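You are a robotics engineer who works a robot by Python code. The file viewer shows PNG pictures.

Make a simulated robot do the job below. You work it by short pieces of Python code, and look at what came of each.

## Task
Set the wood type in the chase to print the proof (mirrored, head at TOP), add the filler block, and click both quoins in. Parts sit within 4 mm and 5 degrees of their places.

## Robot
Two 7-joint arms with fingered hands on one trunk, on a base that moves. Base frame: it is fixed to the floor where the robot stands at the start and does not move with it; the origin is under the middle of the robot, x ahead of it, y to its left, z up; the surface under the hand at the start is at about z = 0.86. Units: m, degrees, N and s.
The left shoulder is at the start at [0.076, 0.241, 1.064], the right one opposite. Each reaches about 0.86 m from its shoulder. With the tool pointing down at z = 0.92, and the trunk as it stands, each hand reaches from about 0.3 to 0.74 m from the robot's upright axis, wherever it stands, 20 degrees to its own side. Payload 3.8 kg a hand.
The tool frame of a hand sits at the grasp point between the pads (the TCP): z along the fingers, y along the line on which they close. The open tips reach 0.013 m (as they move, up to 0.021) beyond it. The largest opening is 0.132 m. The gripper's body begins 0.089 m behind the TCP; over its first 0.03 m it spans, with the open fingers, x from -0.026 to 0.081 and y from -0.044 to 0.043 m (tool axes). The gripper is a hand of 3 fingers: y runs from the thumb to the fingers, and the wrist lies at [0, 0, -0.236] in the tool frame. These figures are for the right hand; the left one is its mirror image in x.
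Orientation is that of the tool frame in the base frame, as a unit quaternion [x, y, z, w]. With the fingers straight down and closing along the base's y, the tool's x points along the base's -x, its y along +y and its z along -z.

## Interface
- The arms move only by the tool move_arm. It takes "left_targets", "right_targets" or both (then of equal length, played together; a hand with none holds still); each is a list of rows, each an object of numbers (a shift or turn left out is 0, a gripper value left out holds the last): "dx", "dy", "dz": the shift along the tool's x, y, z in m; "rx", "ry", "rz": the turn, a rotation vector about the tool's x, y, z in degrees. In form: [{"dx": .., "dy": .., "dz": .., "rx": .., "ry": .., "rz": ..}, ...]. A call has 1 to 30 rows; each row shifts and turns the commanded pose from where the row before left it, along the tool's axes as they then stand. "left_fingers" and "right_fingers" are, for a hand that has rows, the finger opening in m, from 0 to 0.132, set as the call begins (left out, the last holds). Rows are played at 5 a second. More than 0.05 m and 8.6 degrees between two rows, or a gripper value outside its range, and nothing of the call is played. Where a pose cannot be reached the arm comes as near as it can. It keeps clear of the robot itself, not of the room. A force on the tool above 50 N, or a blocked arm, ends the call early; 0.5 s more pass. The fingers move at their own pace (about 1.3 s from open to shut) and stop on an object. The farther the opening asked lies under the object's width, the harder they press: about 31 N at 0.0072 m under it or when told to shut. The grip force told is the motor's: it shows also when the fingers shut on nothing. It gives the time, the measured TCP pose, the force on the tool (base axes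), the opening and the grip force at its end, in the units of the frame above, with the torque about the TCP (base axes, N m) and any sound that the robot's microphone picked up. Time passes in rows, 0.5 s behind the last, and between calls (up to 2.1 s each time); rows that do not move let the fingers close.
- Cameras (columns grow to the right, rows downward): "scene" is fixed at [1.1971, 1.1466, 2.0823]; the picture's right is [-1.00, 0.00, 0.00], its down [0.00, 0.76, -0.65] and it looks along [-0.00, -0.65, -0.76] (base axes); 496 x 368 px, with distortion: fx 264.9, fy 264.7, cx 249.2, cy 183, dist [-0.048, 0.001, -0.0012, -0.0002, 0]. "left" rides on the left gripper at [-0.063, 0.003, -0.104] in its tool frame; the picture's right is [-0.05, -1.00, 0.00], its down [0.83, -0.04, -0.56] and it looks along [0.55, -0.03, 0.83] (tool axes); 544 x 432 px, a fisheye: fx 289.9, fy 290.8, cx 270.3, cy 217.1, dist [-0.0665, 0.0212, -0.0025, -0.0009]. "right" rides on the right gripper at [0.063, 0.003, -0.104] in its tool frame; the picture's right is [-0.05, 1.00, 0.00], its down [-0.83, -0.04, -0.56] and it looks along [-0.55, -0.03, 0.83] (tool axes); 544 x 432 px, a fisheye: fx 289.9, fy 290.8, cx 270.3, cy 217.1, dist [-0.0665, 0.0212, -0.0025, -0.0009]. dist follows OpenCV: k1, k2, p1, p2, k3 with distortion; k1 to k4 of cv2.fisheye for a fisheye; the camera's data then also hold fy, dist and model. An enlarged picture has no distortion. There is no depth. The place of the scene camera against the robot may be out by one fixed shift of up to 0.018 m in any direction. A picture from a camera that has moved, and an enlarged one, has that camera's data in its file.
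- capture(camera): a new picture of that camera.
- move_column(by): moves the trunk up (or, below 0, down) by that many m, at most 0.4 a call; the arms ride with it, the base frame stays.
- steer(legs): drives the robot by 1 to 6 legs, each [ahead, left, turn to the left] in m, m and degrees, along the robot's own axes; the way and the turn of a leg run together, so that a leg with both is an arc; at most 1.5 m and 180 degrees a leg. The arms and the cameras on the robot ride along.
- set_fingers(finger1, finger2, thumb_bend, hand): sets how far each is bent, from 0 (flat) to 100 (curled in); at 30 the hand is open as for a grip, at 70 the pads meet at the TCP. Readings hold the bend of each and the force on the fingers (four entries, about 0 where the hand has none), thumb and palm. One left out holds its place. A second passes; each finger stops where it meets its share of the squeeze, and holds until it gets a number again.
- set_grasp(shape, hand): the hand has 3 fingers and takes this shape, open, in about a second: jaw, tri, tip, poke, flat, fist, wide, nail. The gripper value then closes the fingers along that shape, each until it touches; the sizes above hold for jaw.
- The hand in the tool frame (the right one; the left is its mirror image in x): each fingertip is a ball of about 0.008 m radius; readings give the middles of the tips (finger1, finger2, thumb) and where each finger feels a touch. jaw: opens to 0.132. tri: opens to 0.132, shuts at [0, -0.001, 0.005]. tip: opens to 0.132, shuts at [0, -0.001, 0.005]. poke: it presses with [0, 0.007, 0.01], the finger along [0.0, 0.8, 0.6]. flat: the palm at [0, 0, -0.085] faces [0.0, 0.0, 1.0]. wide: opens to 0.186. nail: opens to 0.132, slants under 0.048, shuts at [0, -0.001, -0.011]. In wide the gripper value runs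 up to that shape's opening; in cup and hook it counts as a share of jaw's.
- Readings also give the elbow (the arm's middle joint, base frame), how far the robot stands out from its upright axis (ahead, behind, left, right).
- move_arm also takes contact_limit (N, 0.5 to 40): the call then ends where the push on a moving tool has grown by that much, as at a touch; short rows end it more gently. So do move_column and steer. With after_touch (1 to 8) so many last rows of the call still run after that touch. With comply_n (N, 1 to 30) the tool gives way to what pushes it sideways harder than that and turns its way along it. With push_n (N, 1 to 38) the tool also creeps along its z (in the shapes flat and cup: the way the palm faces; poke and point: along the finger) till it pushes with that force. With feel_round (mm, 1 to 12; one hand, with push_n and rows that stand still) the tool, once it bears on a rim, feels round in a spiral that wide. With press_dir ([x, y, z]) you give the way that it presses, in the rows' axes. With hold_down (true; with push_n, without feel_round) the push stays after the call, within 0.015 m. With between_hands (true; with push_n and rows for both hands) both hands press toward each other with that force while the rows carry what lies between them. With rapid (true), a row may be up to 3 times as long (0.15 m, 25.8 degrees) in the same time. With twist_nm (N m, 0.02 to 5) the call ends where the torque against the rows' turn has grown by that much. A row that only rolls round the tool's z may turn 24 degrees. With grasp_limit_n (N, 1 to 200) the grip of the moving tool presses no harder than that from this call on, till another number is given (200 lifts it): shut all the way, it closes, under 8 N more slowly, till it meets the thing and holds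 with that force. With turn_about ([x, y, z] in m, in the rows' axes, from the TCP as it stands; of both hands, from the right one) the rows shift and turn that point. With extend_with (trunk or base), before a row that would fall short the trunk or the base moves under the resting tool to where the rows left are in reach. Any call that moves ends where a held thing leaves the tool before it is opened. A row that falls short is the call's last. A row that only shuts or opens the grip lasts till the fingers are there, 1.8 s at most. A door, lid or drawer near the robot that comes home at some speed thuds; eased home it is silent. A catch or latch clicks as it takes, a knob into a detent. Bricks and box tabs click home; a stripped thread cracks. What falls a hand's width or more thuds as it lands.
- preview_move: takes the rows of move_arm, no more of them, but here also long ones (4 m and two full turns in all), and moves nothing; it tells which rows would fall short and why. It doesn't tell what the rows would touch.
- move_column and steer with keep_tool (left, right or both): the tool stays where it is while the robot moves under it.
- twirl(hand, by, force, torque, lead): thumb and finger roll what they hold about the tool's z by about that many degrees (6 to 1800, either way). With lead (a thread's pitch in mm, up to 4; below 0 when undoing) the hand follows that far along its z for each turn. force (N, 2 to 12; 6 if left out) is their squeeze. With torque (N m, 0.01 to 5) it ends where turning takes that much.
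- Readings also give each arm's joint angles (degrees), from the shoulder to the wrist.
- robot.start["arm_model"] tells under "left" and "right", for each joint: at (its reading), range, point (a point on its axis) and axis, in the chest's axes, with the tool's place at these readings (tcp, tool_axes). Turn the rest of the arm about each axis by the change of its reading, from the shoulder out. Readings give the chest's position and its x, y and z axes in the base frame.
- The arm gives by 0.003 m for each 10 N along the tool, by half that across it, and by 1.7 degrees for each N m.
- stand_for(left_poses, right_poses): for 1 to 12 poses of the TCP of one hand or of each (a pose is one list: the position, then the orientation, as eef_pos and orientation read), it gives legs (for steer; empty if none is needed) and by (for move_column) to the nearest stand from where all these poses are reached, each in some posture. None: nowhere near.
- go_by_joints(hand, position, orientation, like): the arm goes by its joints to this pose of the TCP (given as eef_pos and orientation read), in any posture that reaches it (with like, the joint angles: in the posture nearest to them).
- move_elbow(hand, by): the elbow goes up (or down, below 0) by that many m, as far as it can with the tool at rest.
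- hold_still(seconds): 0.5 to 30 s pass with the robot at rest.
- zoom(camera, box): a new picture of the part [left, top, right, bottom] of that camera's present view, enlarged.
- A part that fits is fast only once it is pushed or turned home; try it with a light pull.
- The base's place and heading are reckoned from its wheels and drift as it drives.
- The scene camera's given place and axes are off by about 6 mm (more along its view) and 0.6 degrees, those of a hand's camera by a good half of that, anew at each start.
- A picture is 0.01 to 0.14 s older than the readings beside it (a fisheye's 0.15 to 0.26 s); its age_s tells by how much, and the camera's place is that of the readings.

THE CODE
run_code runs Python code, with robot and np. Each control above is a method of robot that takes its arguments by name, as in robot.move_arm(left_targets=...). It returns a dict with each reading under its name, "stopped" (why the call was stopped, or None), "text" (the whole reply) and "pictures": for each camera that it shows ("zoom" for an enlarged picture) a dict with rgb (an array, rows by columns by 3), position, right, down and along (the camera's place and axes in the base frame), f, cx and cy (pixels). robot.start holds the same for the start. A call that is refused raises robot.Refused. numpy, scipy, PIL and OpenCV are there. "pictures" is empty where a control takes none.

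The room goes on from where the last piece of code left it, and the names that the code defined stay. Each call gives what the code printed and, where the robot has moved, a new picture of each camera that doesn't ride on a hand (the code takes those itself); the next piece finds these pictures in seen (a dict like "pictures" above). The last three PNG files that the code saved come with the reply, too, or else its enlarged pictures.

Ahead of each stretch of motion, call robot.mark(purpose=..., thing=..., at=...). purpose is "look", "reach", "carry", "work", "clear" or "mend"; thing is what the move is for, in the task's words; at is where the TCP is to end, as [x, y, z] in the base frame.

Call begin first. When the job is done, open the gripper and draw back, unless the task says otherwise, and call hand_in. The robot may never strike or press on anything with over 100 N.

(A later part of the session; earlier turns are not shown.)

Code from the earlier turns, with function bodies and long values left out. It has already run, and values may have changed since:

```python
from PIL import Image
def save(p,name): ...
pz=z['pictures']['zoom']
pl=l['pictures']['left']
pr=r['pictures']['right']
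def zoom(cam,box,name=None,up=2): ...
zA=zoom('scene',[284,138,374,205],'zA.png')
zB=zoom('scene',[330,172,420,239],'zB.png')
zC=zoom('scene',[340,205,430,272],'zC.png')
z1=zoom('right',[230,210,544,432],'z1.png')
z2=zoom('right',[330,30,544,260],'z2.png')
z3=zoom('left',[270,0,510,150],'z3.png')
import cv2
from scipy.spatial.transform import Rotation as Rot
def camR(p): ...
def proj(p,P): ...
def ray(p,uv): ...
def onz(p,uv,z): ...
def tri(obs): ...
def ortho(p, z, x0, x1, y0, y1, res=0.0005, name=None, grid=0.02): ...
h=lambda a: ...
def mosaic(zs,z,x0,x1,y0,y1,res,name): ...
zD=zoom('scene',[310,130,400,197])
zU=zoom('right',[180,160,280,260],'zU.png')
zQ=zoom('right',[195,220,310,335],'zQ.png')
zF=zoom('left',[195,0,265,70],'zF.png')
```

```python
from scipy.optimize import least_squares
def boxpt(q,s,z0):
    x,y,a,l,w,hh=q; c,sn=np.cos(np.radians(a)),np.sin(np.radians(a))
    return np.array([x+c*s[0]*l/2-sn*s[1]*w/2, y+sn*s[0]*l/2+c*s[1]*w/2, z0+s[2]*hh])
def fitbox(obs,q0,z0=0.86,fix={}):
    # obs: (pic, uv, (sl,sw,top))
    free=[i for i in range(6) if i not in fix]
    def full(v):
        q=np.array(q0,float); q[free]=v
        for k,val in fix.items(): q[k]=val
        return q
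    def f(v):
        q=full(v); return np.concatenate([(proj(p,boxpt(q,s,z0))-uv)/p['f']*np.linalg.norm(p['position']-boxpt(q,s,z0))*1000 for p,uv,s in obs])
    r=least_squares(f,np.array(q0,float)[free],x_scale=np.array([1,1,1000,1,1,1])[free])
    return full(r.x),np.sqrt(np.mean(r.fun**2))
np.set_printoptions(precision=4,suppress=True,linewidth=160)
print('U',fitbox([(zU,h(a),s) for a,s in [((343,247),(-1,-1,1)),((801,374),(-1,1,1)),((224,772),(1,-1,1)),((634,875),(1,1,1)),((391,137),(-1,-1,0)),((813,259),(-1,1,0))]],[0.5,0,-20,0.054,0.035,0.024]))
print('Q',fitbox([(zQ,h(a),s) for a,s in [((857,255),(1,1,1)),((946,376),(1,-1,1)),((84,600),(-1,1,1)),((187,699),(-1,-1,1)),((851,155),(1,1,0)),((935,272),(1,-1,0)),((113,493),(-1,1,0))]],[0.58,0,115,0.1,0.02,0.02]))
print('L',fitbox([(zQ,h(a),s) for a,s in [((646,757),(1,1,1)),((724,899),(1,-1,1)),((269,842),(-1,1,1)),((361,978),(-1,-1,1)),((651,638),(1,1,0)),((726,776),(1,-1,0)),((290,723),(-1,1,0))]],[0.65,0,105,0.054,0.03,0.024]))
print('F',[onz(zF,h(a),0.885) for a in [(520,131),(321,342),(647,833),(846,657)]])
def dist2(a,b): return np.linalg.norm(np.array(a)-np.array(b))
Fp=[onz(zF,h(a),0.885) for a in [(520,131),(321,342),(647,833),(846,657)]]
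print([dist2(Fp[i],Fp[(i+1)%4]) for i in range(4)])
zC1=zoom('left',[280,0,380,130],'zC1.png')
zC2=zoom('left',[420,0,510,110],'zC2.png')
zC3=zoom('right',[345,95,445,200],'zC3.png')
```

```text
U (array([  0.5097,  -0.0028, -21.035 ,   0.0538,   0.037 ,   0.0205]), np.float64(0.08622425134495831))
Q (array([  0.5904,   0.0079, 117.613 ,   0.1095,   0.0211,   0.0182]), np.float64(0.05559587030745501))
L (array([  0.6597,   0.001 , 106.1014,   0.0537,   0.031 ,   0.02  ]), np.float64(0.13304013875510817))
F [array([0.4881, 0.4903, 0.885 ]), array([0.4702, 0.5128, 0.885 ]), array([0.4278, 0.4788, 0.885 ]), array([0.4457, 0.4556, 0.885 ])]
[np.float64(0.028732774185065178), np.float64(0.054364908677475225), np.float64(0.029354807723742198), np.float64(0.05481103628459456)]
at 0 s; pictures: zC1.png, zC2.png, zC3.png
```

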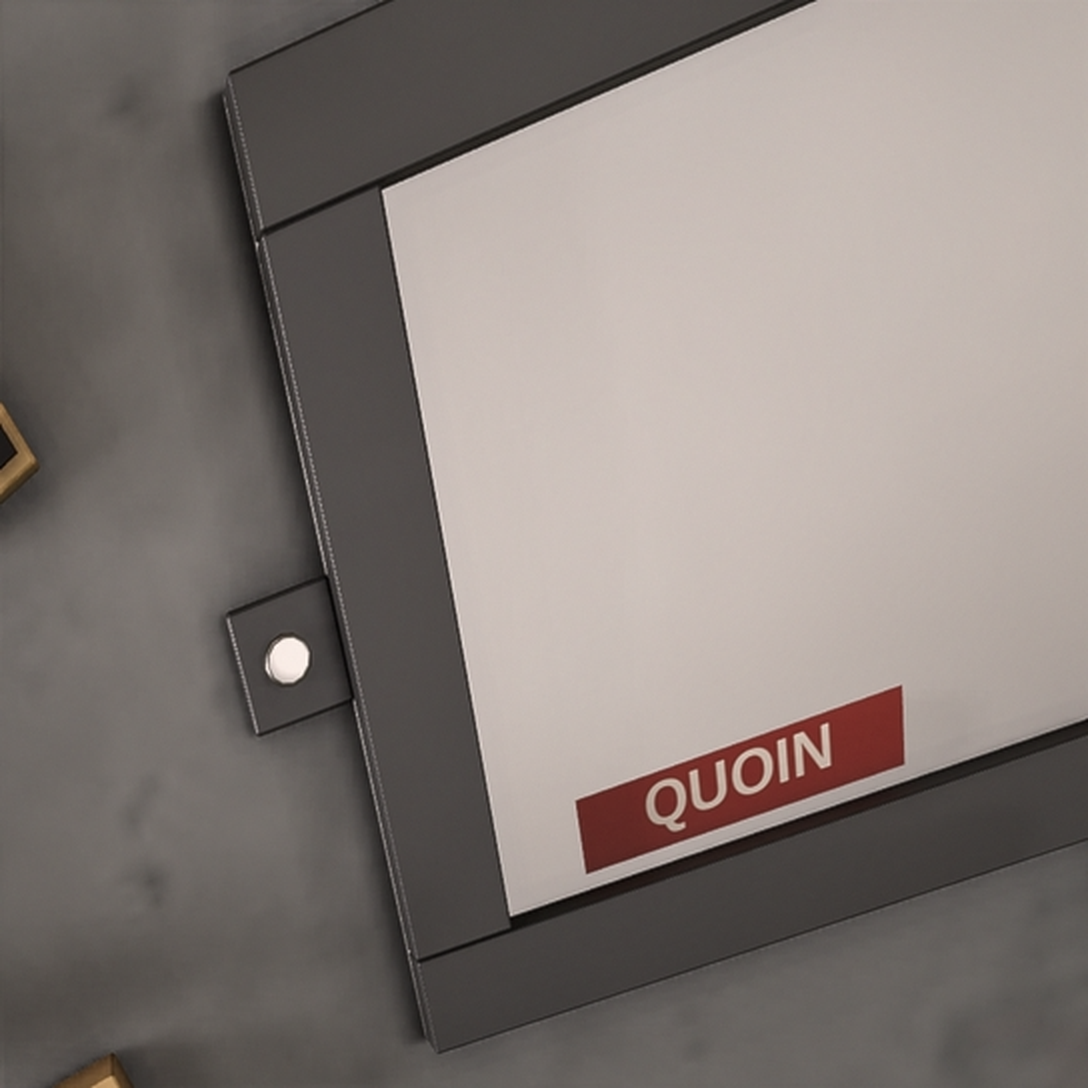

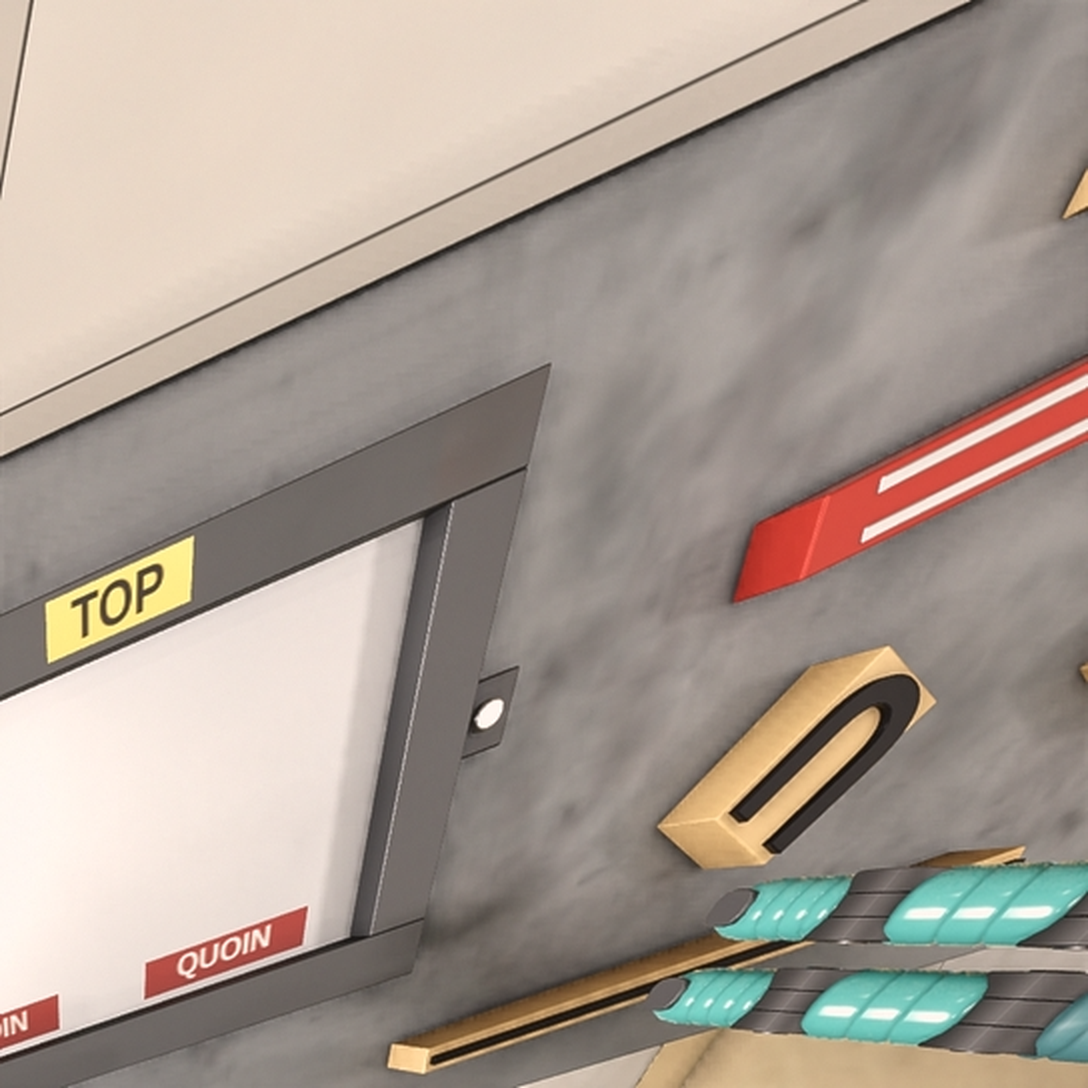

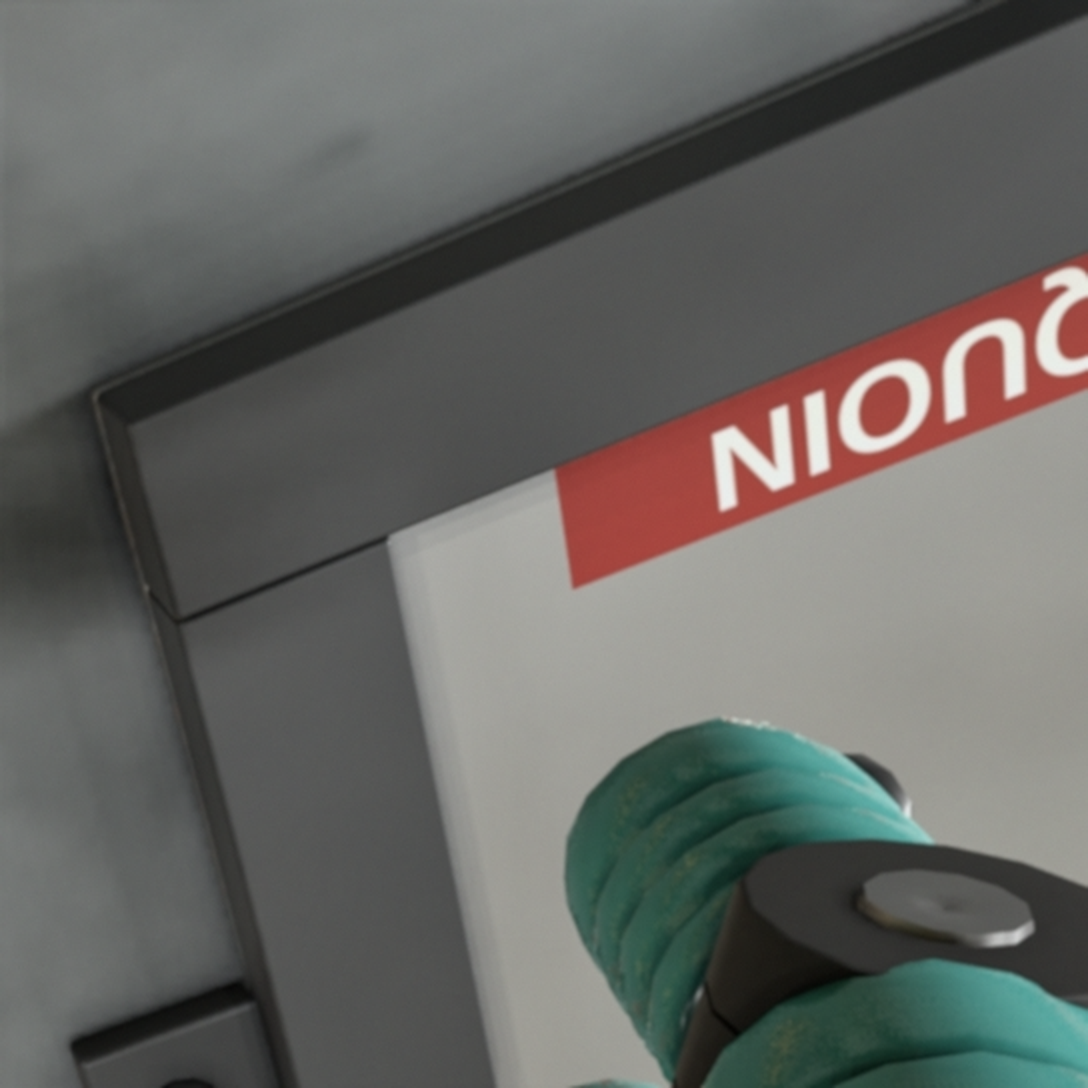

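```python
# chase model: centre x,y, angle a (direction of TOP), inner W (across), inner H, bar t, ztop, zbed
def chp(q,s):
    x,y,a,W,H,t,zt,zb=q; n=np.array([np.cos(np.radians(a)),np.sin(np.radians(a))]); r=np.array([n[1],-n[0]])
    su,ou,sv,ov,top=s
    P=np.array([x,y])+r*su*(W/2+ou*t)+n*sv*(H/2+ov*t)
    return np.array([P[0],P[1],zt if top else zb])
oL=[(zC1,(231,74),(-1,1,1,1,1)),(zC1,(262,235),(-1,1,1,0,1)),(zC1,(381,186),(-1,0,1,0,1)),(zC1,(511,929),(-1,0,-1,0,1)),(zC1,(420,960),(-1,1,-1,0,1)),(zC1,(439,1053),(-1,1,-1,1,1)),
    (zC2,(551,363),(1,1,1,1,1)),(zC2,(526,467),(1,1,1,0,1)),(zC2,(455,502),(1,0,1,0,1)),(zC2,(371,934),(1,0,-1,0,1)),(zC2,(425,918),(1,1,-1,0,1)),(zC2,(412,973),(1,1,-1,1,1)),(zC2,(421,518),(1,0,1,0,0))]
oR=[(zC3,(131,423),(1,1,-1,1,1)),(zC3,(180,622),(1,1,-1,0,1)),(zC3,(388,539),(1,0,-1,0,1)),(zC3,(97,395),(1,1,-1,1,0)),(z2,(1049,477),(-1,1,-1,1,1)),(z2,(931,594),(-1,0,-1,0,1)),(z2,(836,914),(-1,1,1,1,1)),(z2,(802,895),(-1,0,1,0,1)),(z2,(776,891),(-1,0,1,0,0))]
def fitch(obs,zt=None):
    def full(v):
        q=np.array(v); 
        if zt: q[6]=zt
        return q
    f=lambda v:np.concatenate([(proj(p,chp(full(v),s))-h(uv))/p['f']*300 for p,uv,s in obs]+[[1e-3*(v[6]-.873)]])
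    r=least_squares(f,[.467,.266,21,.22,.13,.022,.874,.862],x_scale=[1,1,1000,1,1,1,1,1]); return full(r.x),np.sqrt(np.mean(r.fun**2))
print(fitch(oL,0.873)); print(fitch(oR,0.873)); print(fitch(oL+oR))
zR1=zoom('right',[225,55,340,140],'zR1.png')
zR2=zoom('right',[90,130,200,220],'zR2.png')
zR3=zoom('right',[120,280,290,410],'zR3.png')
```

```text
(array([ 0.4691,  0.265 , 21.5108,  0.2251,  0.1345,  0.0223,  0.873 ,  0.8607]), np.float64(0.46173185406263845))
(array([ 0.4676,  0.2669, 21.0133,  0.2226,  0.1316,  0.0219,  0.873 ,  0.8629]), np.float64(0.8172722821720031))
(array([ 0.469 ,  0.2659, 21.4069,  0.2227,  0.1339,  0.0219,  0.8745,  0.8635]), np.float64(1.5595224069384126))
at 0 s; pictures: zR1.png, zR2.png, zR3.png
```

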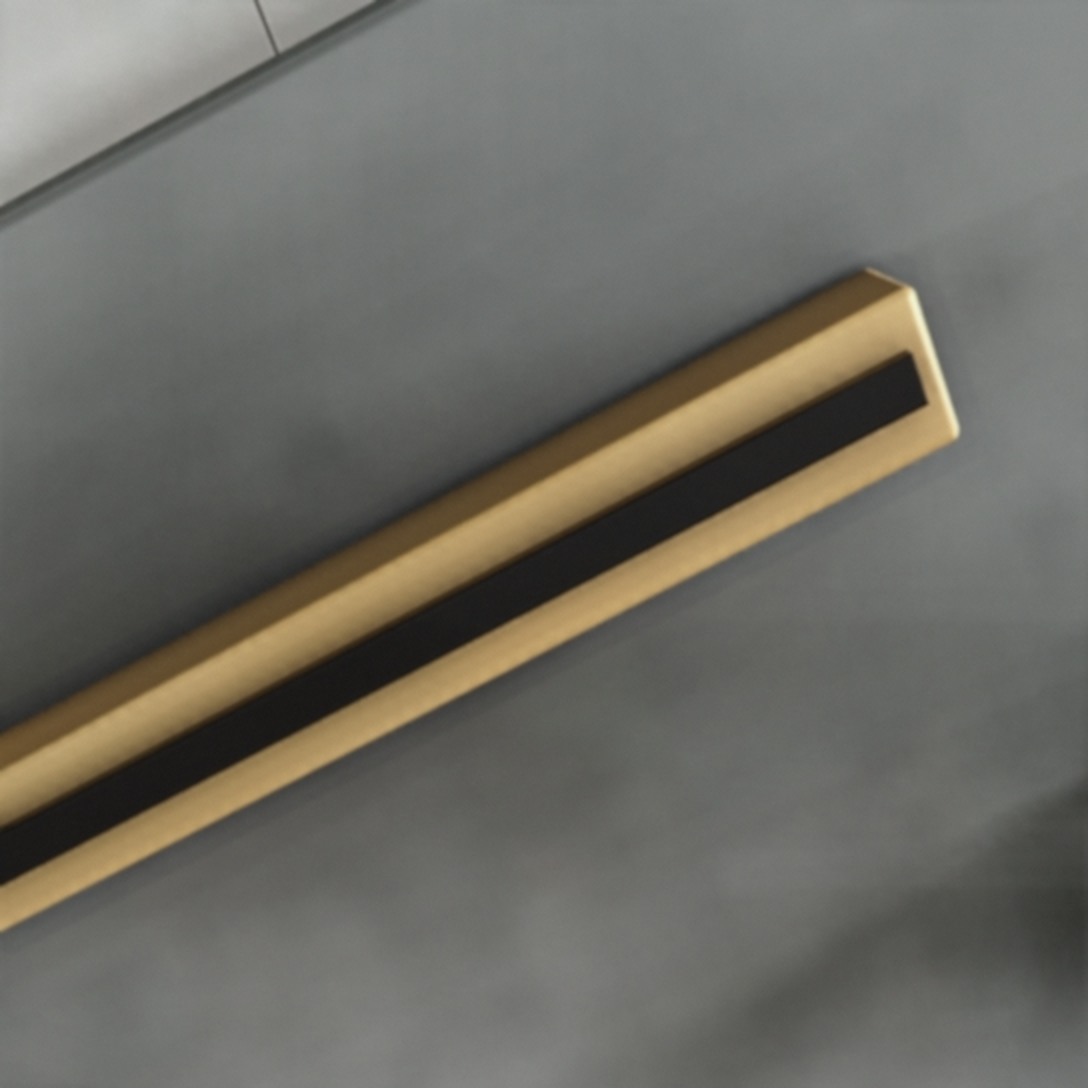

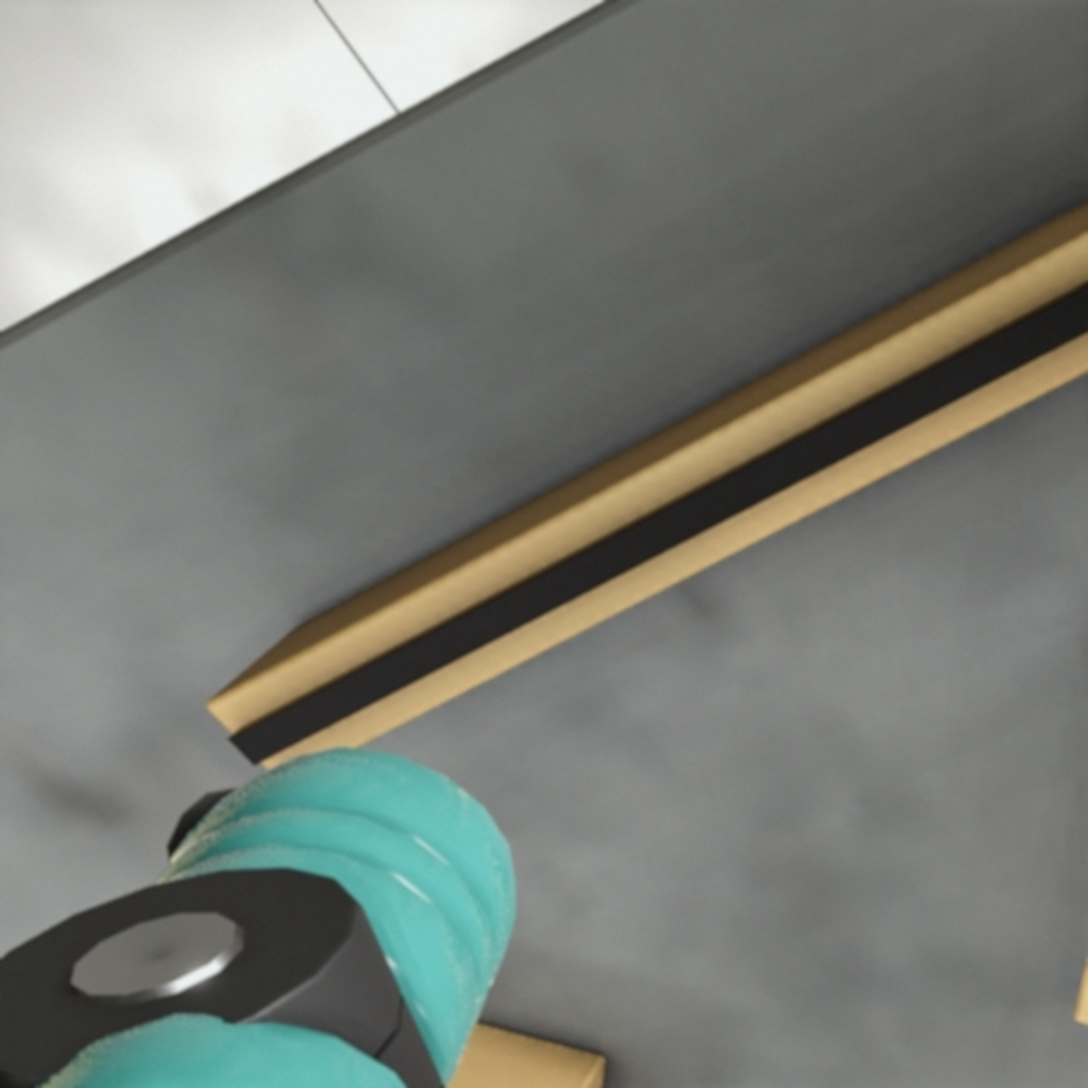

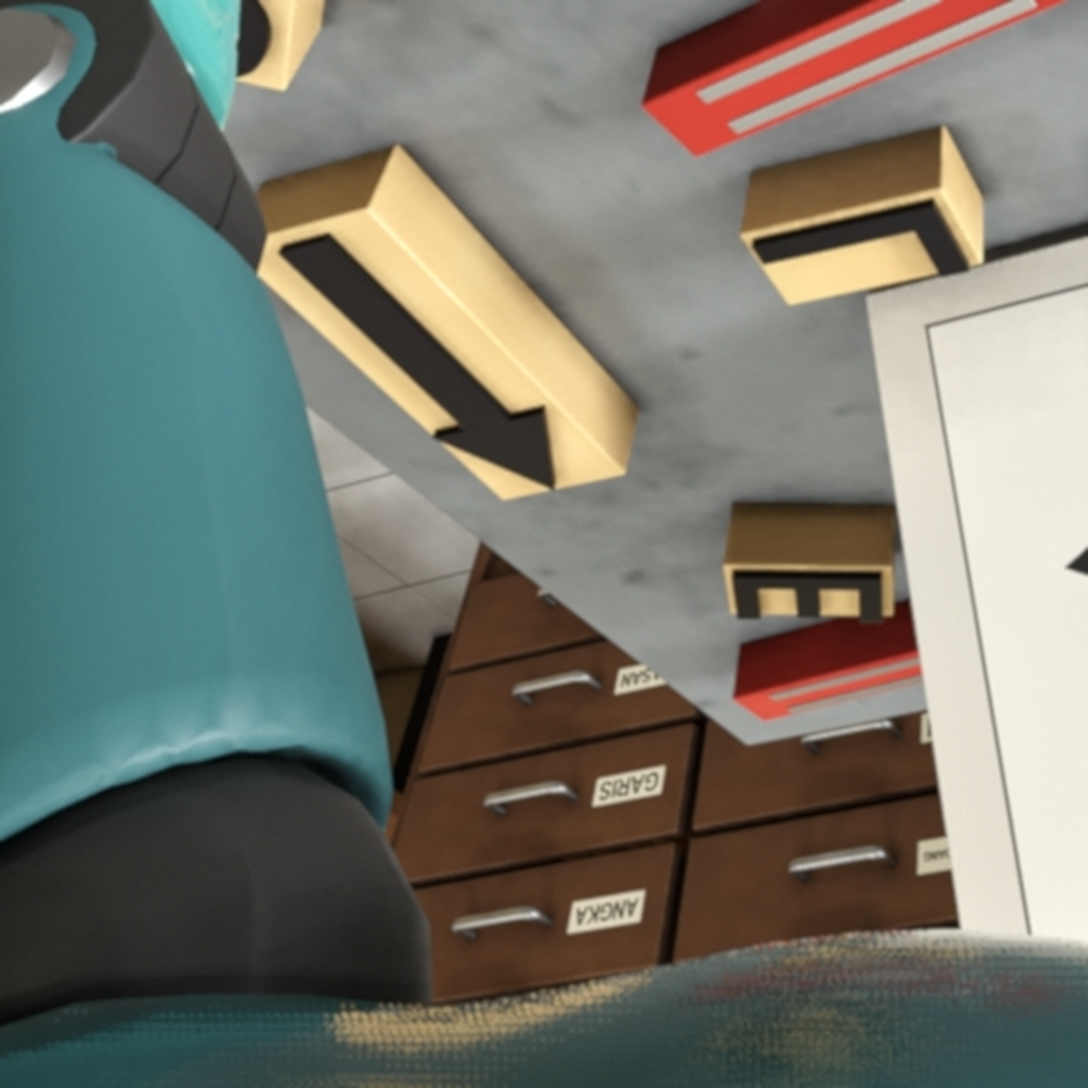

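```python
print('rule',fitbox([(zR1,h((913,287)),(1,1,1)),(zR1,h((962,434)),(1,-1,1)),(zR1,h((867,267)),(1,1,0)),(zR2,h((205,703)),(-1,1,1)),(zR2,h((290,632)),(-1,1,0))],[0.44,0,111,0.22,0.012,0.02],fix={5:0.0203}))
print('arrow',fitbox([(zR3,h(a),s) for a,s in [((368,207),(-1,1,1)),((398,145),(-1,1,0)),((625,473),(1,1,1)),((639,410),(1,1,0)),((504,500),(1,-1,1))]],[0.7,-.12,20,0.12,0.04,0.02],fix={5:0.0203}))
zs1=zoom('scene',[340,228,385,262],'zs1.png')
zs2=zoom('scene',[368,220,413,254],'zs2.png')
zs3=zoom('scene',[286,143,346,188],'zs3.png')
```

```text
rule (array([  0.4404,  -0.0172, 113.1426,   0.2218,   0.0116,   0.0203]), np.float64(0.3570584627827929))
arrow (array([ 0.7059, -0.1195, 17.3385,  0.1302,  0.0415,  0.0203]), np.float64(0.26629750307793343))
at 0 s; pictures: zs1.png, zs2.png, zs3.png
```

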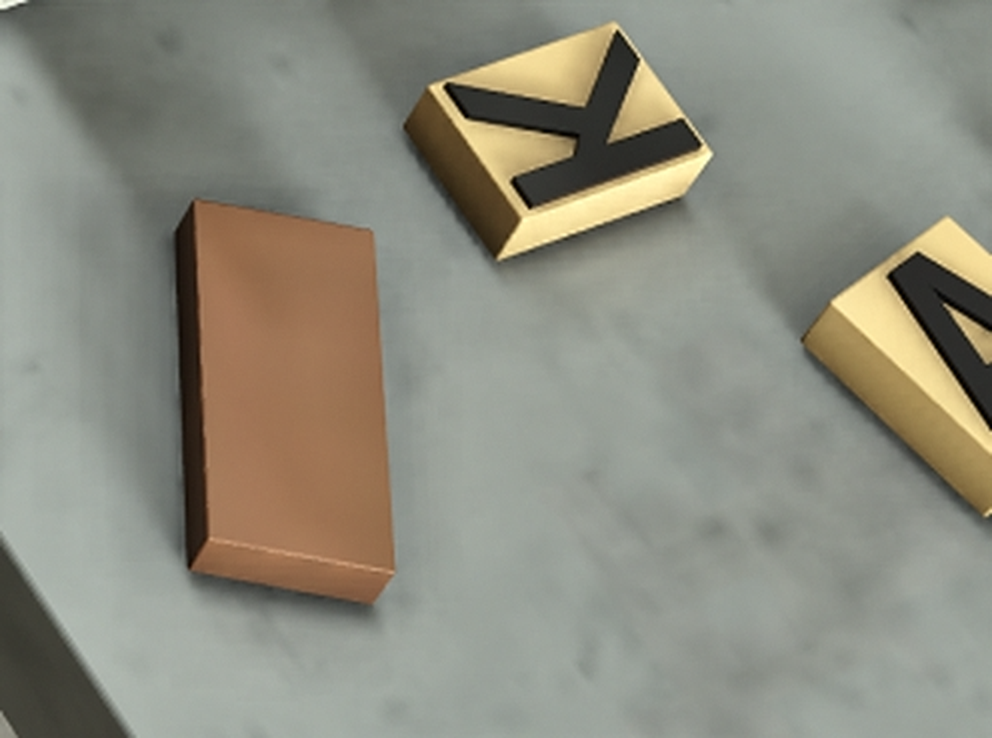

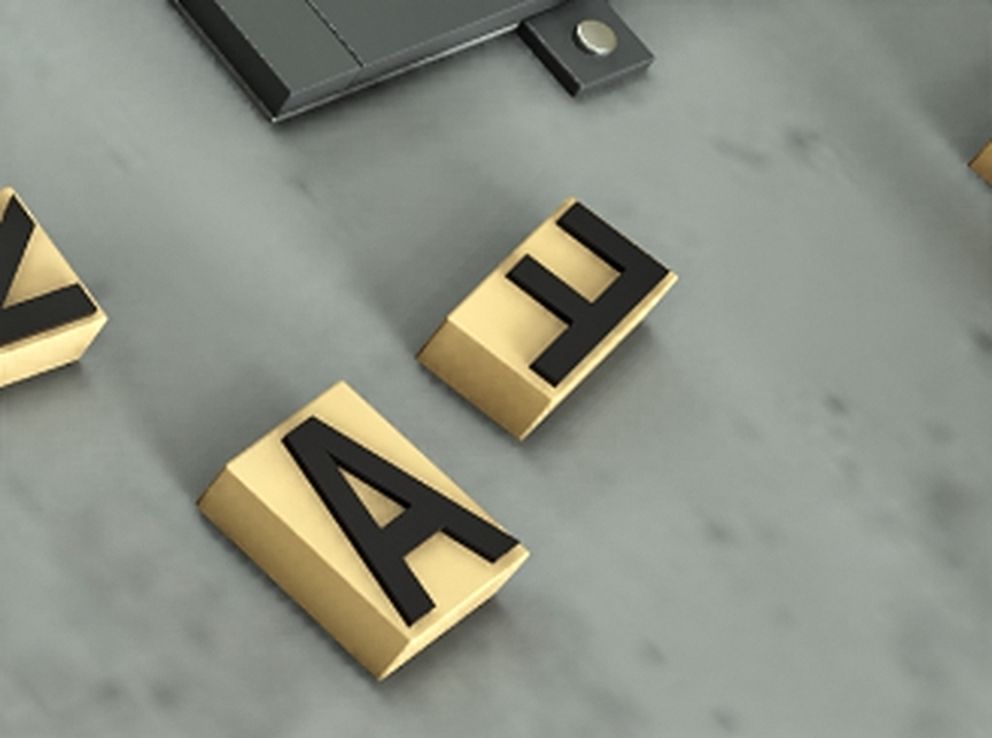

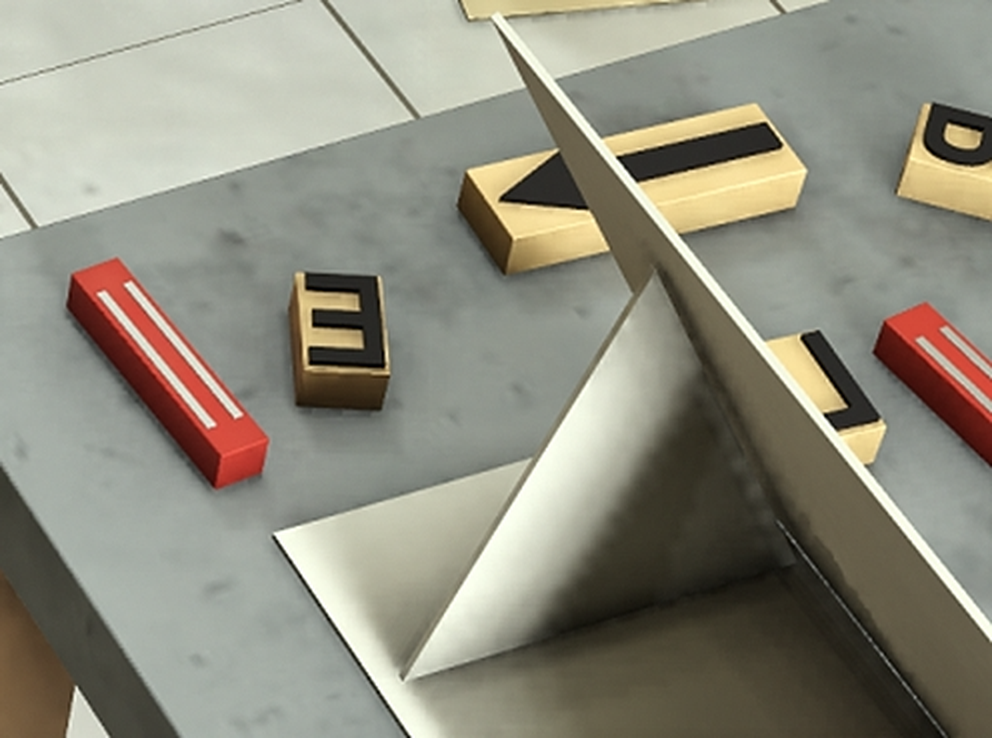

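```python
Fp=[onz(zF,h(a),0.8803) for a in [(520,131),(321,342),(647,833),(846,657)]]
qch=np.array([0.469,0.2655,21.4,0.224,0.1335,0.022,0.8735,0.862])
qU=np.array([0.5097,-0.0028,-21.035,0.0538,0.037,0.0205]); qQ=np.array([0.5904,0.0079,117.613,0.1095,0.0211,0.0182]); qAr=np.array([0.7059,-0.1195,17.3385,0.1302,0.0415,0.0203])
pairs=[(zs2,(448,319),Fp[0]),(zs2,(552,399),Fp[1]),(zs2,(679,276),Fp[2]),(zs2,(572,197),Fp[3]),
 (zB,(498,93),chp(qch,(1,1,-1,1,1))),(zB,(838,457),chp(qch,(-1,1,-1,1,1))),(zs2,(289,93),chp(qch,(-1,1,1,1,1))),
 (zs3,(513,238),boxpt(qAr,(1,1,1),.86)),(zs3,(807,171),boxpt(qAr,(-1,1,1),.86)),(zs3,(757,102),boxpt(qAr,(-1,-1,1),.86)),
 (zA,(766,380),boxpt(qQ,(1,1,1),.86)),(zA,(636,259),boxpt(qQ,(-1,1,1),.86))]
def adj(p,v):
    R=Rot.from_rotvec(v[3:]).as_matrix(); q=dict(p); q['position']=p['position']+v[:3]
    for k in ('right','down','along'): q[k]=R@p[k]
    return q
f=lambda v:np.concatenate([(proj(adj(p,v),P)-h(uv))/p['f']*1600 for p,uv,P in pairs]+[v[:3]/0.012,v[3:]/0.01])
r=least_squares(f,np.zeros(6)); vS=r.x; print(vS,r.fun[:-6].reshape(-1,2))
S=lambda p:adj(p,vS)
qK,e=fitbox([(S(zs1),h(a),s) for a,s in [((428,87),(1,-1,1)),((525,217),(1,1,1)),((715,153),(-1,1,1)),((615,20),(-1,-1,1)),((403,127),(1,-1,0)),((497,261),(1,1,0))]],[0.6,0.48,20,0.054,0.04,0.02]); print('K',qK,e)
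qA,e=fitbox([(S(zs2),h(a),s) for a,s in [((227,465),(1,1,1)),((343,380),(1,-1,1)),((531,552),(-1,-1,1)),((411,642),(-1,1,1)),((197,505),(1,1,0)),((380,682),(-1,1,0))]],[0.52,0.54,-60,0.054,0.04,0.02]); print('A',qA,e)
qFi,e=fitbox([(S(zs1),h(a),s) for a,s in [((195,199),(1,1,1)),((374,231),(1,-1,1)),((395,573),(-1,-1,1)),((210,538),(-1,1,1)),((175,231),(1,1,0)),((188,570),(-1,1,0)),((373,605),(-1,-1,0))]],[0.68,0.55,-100,0.09,0.04,0.02]); print('Fi',qFi,e)
qE,e=fitbox([(S(zs3),h(a),s) for a,s in [((296,271),(1,1,1)),((384,275),(1,-1,1)),((391,375),(-1,-1,1)),((302,370),(-1,1,1)),((296,405),(-1,1,0)),((382,410),(-1,-1,0))]],[0.83,-0.03,-90,0.054,0.03,0.02]); print('E',qE,e)
qQ2,e=fitbox([(S(zs3),h(a),s) for a,s in [((71,273),(1,1,1)),((118,257),(1,-1,1)),((270,439),(-1,-1,1)),((221,457),(-1,1,1)),((217,490),(-1,1,0)),((66,305),(1,1,0))]],[0.9,-0.01,-70,0.11,0.02,0.02]); print('Q2',qQ2,e)
zs4=zoom('scene',[328,143,373,177],'zs4.png')
```

```text
[ 0.0046  0.01   -0.0081 -0.0041 -0.0035 -0.0016] [[-0.4359  0.431 ]
 [ 0.9615  1.616 ]
 [ 0.4429  0.3092]
 [-0.3394 -1.1538]
 [-2.8448 -1.7254]
 [ 0.5819 -0.0528]
 [-0.9069 -0.1491]
 [ 0.9871  0.1643]
 [ 0.3204 -0.3347]
 [-0.0438  0.6294]
 [ 0.4865  0.0062]
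 [ 0.8383  0.1599]]
K [ 0.6024  0.4802 19.4783  0.054   0.0387  0.0203] 0.2707616612365688
A [  0.5224   0.5409 -57.671    0.0537   0.0421   0.0199] 0.2628828255411011
Fi [   0.6863    0.5476 -102.0103    0.0896    0.0416    0.0165] 0.15353277246624197
E [  0.8367  -0.0347 -95.295    0.0549   0.0339   0.0195] 0.23281107453189154
Q2 [  0.9064  -0.0187 -64.7532   0.1105   0.0215   0.018 ] 0.23971640340359984
at 0 s; pictures: zs4.png
```

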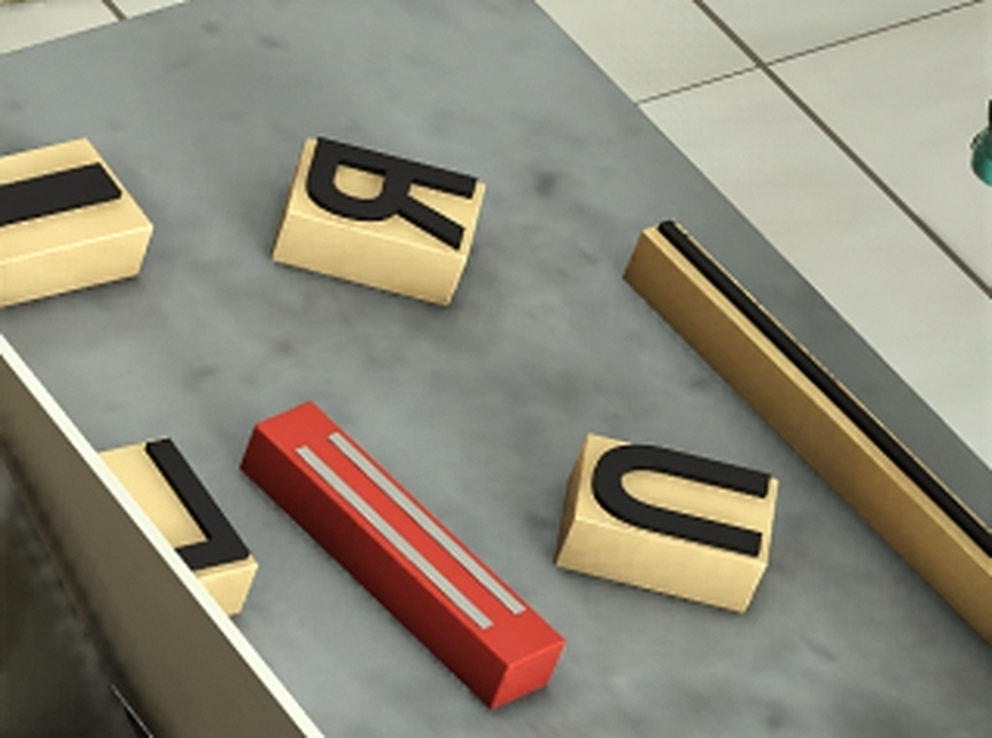

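```python
qR,e=fitbox([(S(zs4),h(a),s) for a,s in [((287,208),(1,1,1)),((305,138),(1,-1,1)),((487,182),(-1,-1,1)),((470,254),(-1,1,1)),((272,261),(1,1,0)),((450,306),(-1,1,0))]],[0.56,-0.13,-20,0.054,0.037,0.02]); print('R',qR,e)
qU2,e=fitbox([(S(zs4),h(a),s) for a,s in [((574,512),(1,1,1)),((589,433),(1,-1,1)),((779,476),(-1,-1,1)),((768,559),(-1,1,1)),((555,565),(1,1,0)),((746,613),(-1,1,0))]],[0.51,0,-20,0.054,0.037,0.02]); print('U',qU2,e)
# board
bBR=onz(zQ,h((506,961)),0.864); bBL=onz(z1,h((646,111)),0.864); bBL2=onz(z3,h((148,396)),0.864); print(bBR,bBL,bBL2)
# top corners: lie above the ends of the bottom edge, same u
n=np.array([np.cos(np.radians(21.3)),np.sin(np.radians(21.3)),0]); t=np.array([n[1],-n[0],0])
for nm,p,uv,b in [('TR',S(zs3),(497,15),bBR),('TL',S(zB),(323,293),bBL)]:
    d=ray(p,h(uv)); s=((b-p['position'])@t)/(d@t); P=p['position']+s*d; print(nm,P,P@n,P@t,'bottom',b@n,b@t)
    
```

```text
R [  0.5643  -0.131  -21.8705   0.0546   0.0344   0.0217] 0.2827633030199357
U [  0.5106  -0.0024 -20.4722   0.0542   0.0354   0.022 ] 0.3625827553760091
[ 0.7025 -0.0034  0.864 ] [0.5634 0.3761 0.864 ] [0.5664 0.3774 0.864 ]
TR [0.8338 0.0477 1.1083] 0.7941674783352735 0.25840512410728084 bottom 0.6532846282836016 0.2584051241072809
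TL [0.6932 0.4267 1.1052] 0.8007912724553545 -0.1457317835331745 bottom 0.6615066198563766 -0.14573178353317462
at 0 s; pictures: none, as the robot has not moved
```

```python
def planeview(p,O,ex,ey,W,H,res=0.0005,name=None):
    a=np.arange(0,W,res); b=np.arange(H,0,-res); A,B=np.meshgrid(a,b)
    P=O+A[...,None]*ex+B[...,None]*ey; uv=proj(p,P).astype(np.float32)
    im=cv2.remap(np.ascontiguousarray(p['rgb']),uv[...,0],uv[...,1],cv2.INTER_CUBIC)
    if name: Image.fromarray(im).save(name)
    return im
ex=(bBR-bBL)/np.linalg.norm(bBR-bBL); nb=np.array([-ex[1],ex[0],0]); ey=nb*0.5+np.array([0,0,0.866])
planeview(z1,bBL-0.02*ex-0.02*ey,ex,ey,0.45,0.33,0.0005,'proof.png');
Rtool=lambda q:Rot.from_quat(q).as_matrix()
# reach checks
def quat_yaw(psi,tilt=0):
    # tool z down, tool y along heading psi
    y=np.array([np.cos(np.radians(psi)),np.sin(np.radians(psi)),0]); z=np.array([0,0,-1.]); x=np.cross(y,z)
    R=np.stack([x,y,z],1)@Rot.from_euler('x',tilt,degrees=True).as_matrix()
    return Rot.from_matrix(R).as_quat()
print(quat_yaw(90))
P=lambda x,y,z,psi:[x,y,z]+list(quat_yaw(psi))
print(robot.stand_for(right_poses=[P(.906,-.019,.89,25),P(.837,-.035,.89,85),P(.44,-.017,.89,23),P(.47,.27,.89,21),P(.44,.33,.89,21)],left_poses=[P(.686,.548,.89,168),P(.602,.48,.89,200),P(.52,.2,.89,201)]))
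```

```text
[0. 1. 0. 0.]
{'stopped': None, 'text': 'legs: None\nby: None', 'legs': None, 'by': None, 'pictures': {}}
at 0 s; pictures: scene, proof.png
```

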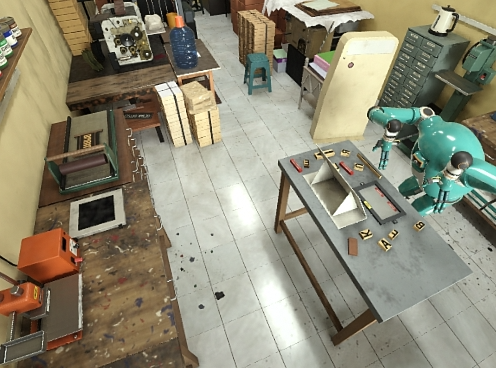

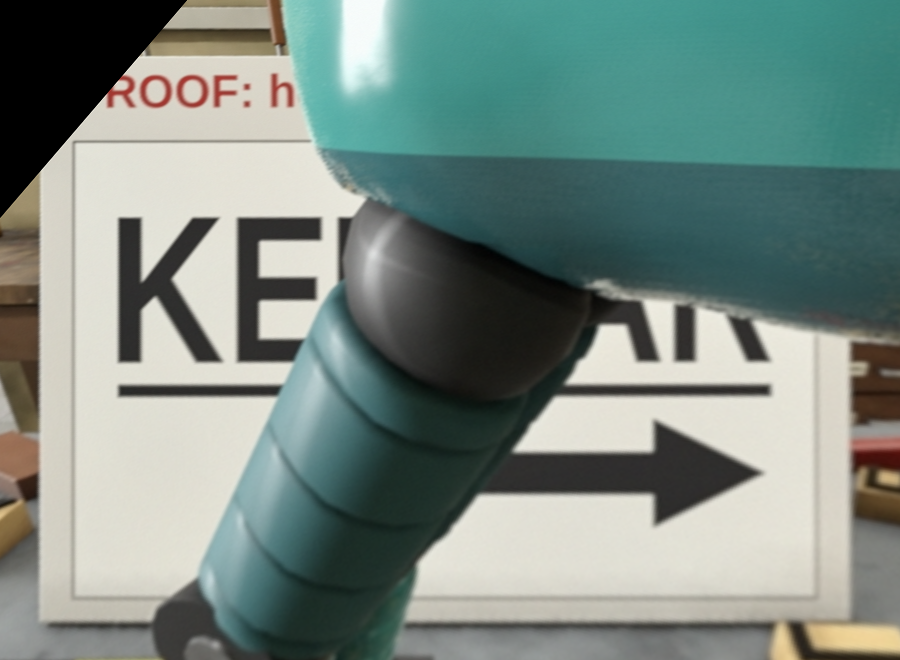

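```python
def sf(**k):
    r=robot.stand_for(**k); return r['legs'],r['by']
print('Q2',sf(right_poses=[P(.906,-.019,.89,205)]),sf(right_poses=[P(.906,-.019,.89,25)]))
print('E',sf(right_poses=[P(.837,-.035,.89,85)]))
RR=[P(.906,-.019,.89,205),P(.837,-.035,.89,85),P(.44,-.017,.89,203),P(.53,.2,.89,201),P(.47,.37,.89,201),P(.40,.3,.89,201)]
LL=[P(.686,.548,.89,168),P(.602,.48,.89,20),P(.54,.19,.89,201)]
print('R all',sf(right_poses=RR))
print('R all but Q2',sf(right_poses=RR[1:]))
print('L all',sf(left_poses=LL))
print('both',sf(right_poses=RR,left_poses=LL))
print('both no Q2',sf(right_poses=RR[1:],left_poses=LL))
print('both no filler',sf(right_poses=RR,left_poses=LL[1:]))
zb1=zoom('scene',[360,90,496,230],'zb1.png')
zb2=zoom('left',[320,120,480,300],'zb2.png')
zb3=zoom('scene',[265,150,480,360],'zb3.png')
```

```text
Q2 ([[0.225, 0.0, 0.0], [0.0, 0.0, 30.0]], 0.0) ([[0.225, 0.0, 0.0], [0.0, 0.0, 30.0]], 0.0)
E ([[0.225, 0.0, 0.0], [0.0, 0.0, 15.0]], 0.0)
R all ([[0.15, -0.15, 0.0], [0.0, 0.0, 60.0]], -0.1)
R all but Q2 ([[0.075, 0.075, 0.0], [0.0, 0.0, 30.0]], -0.1)
L all ([[0.225, 0.0, 0.0]], 0.0)
both (None, None)
both no Q2 (None, None)
both no filler (None, None)
at 0 s; pictures: scene, zb1.png, zb2.png, zb3.png
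```

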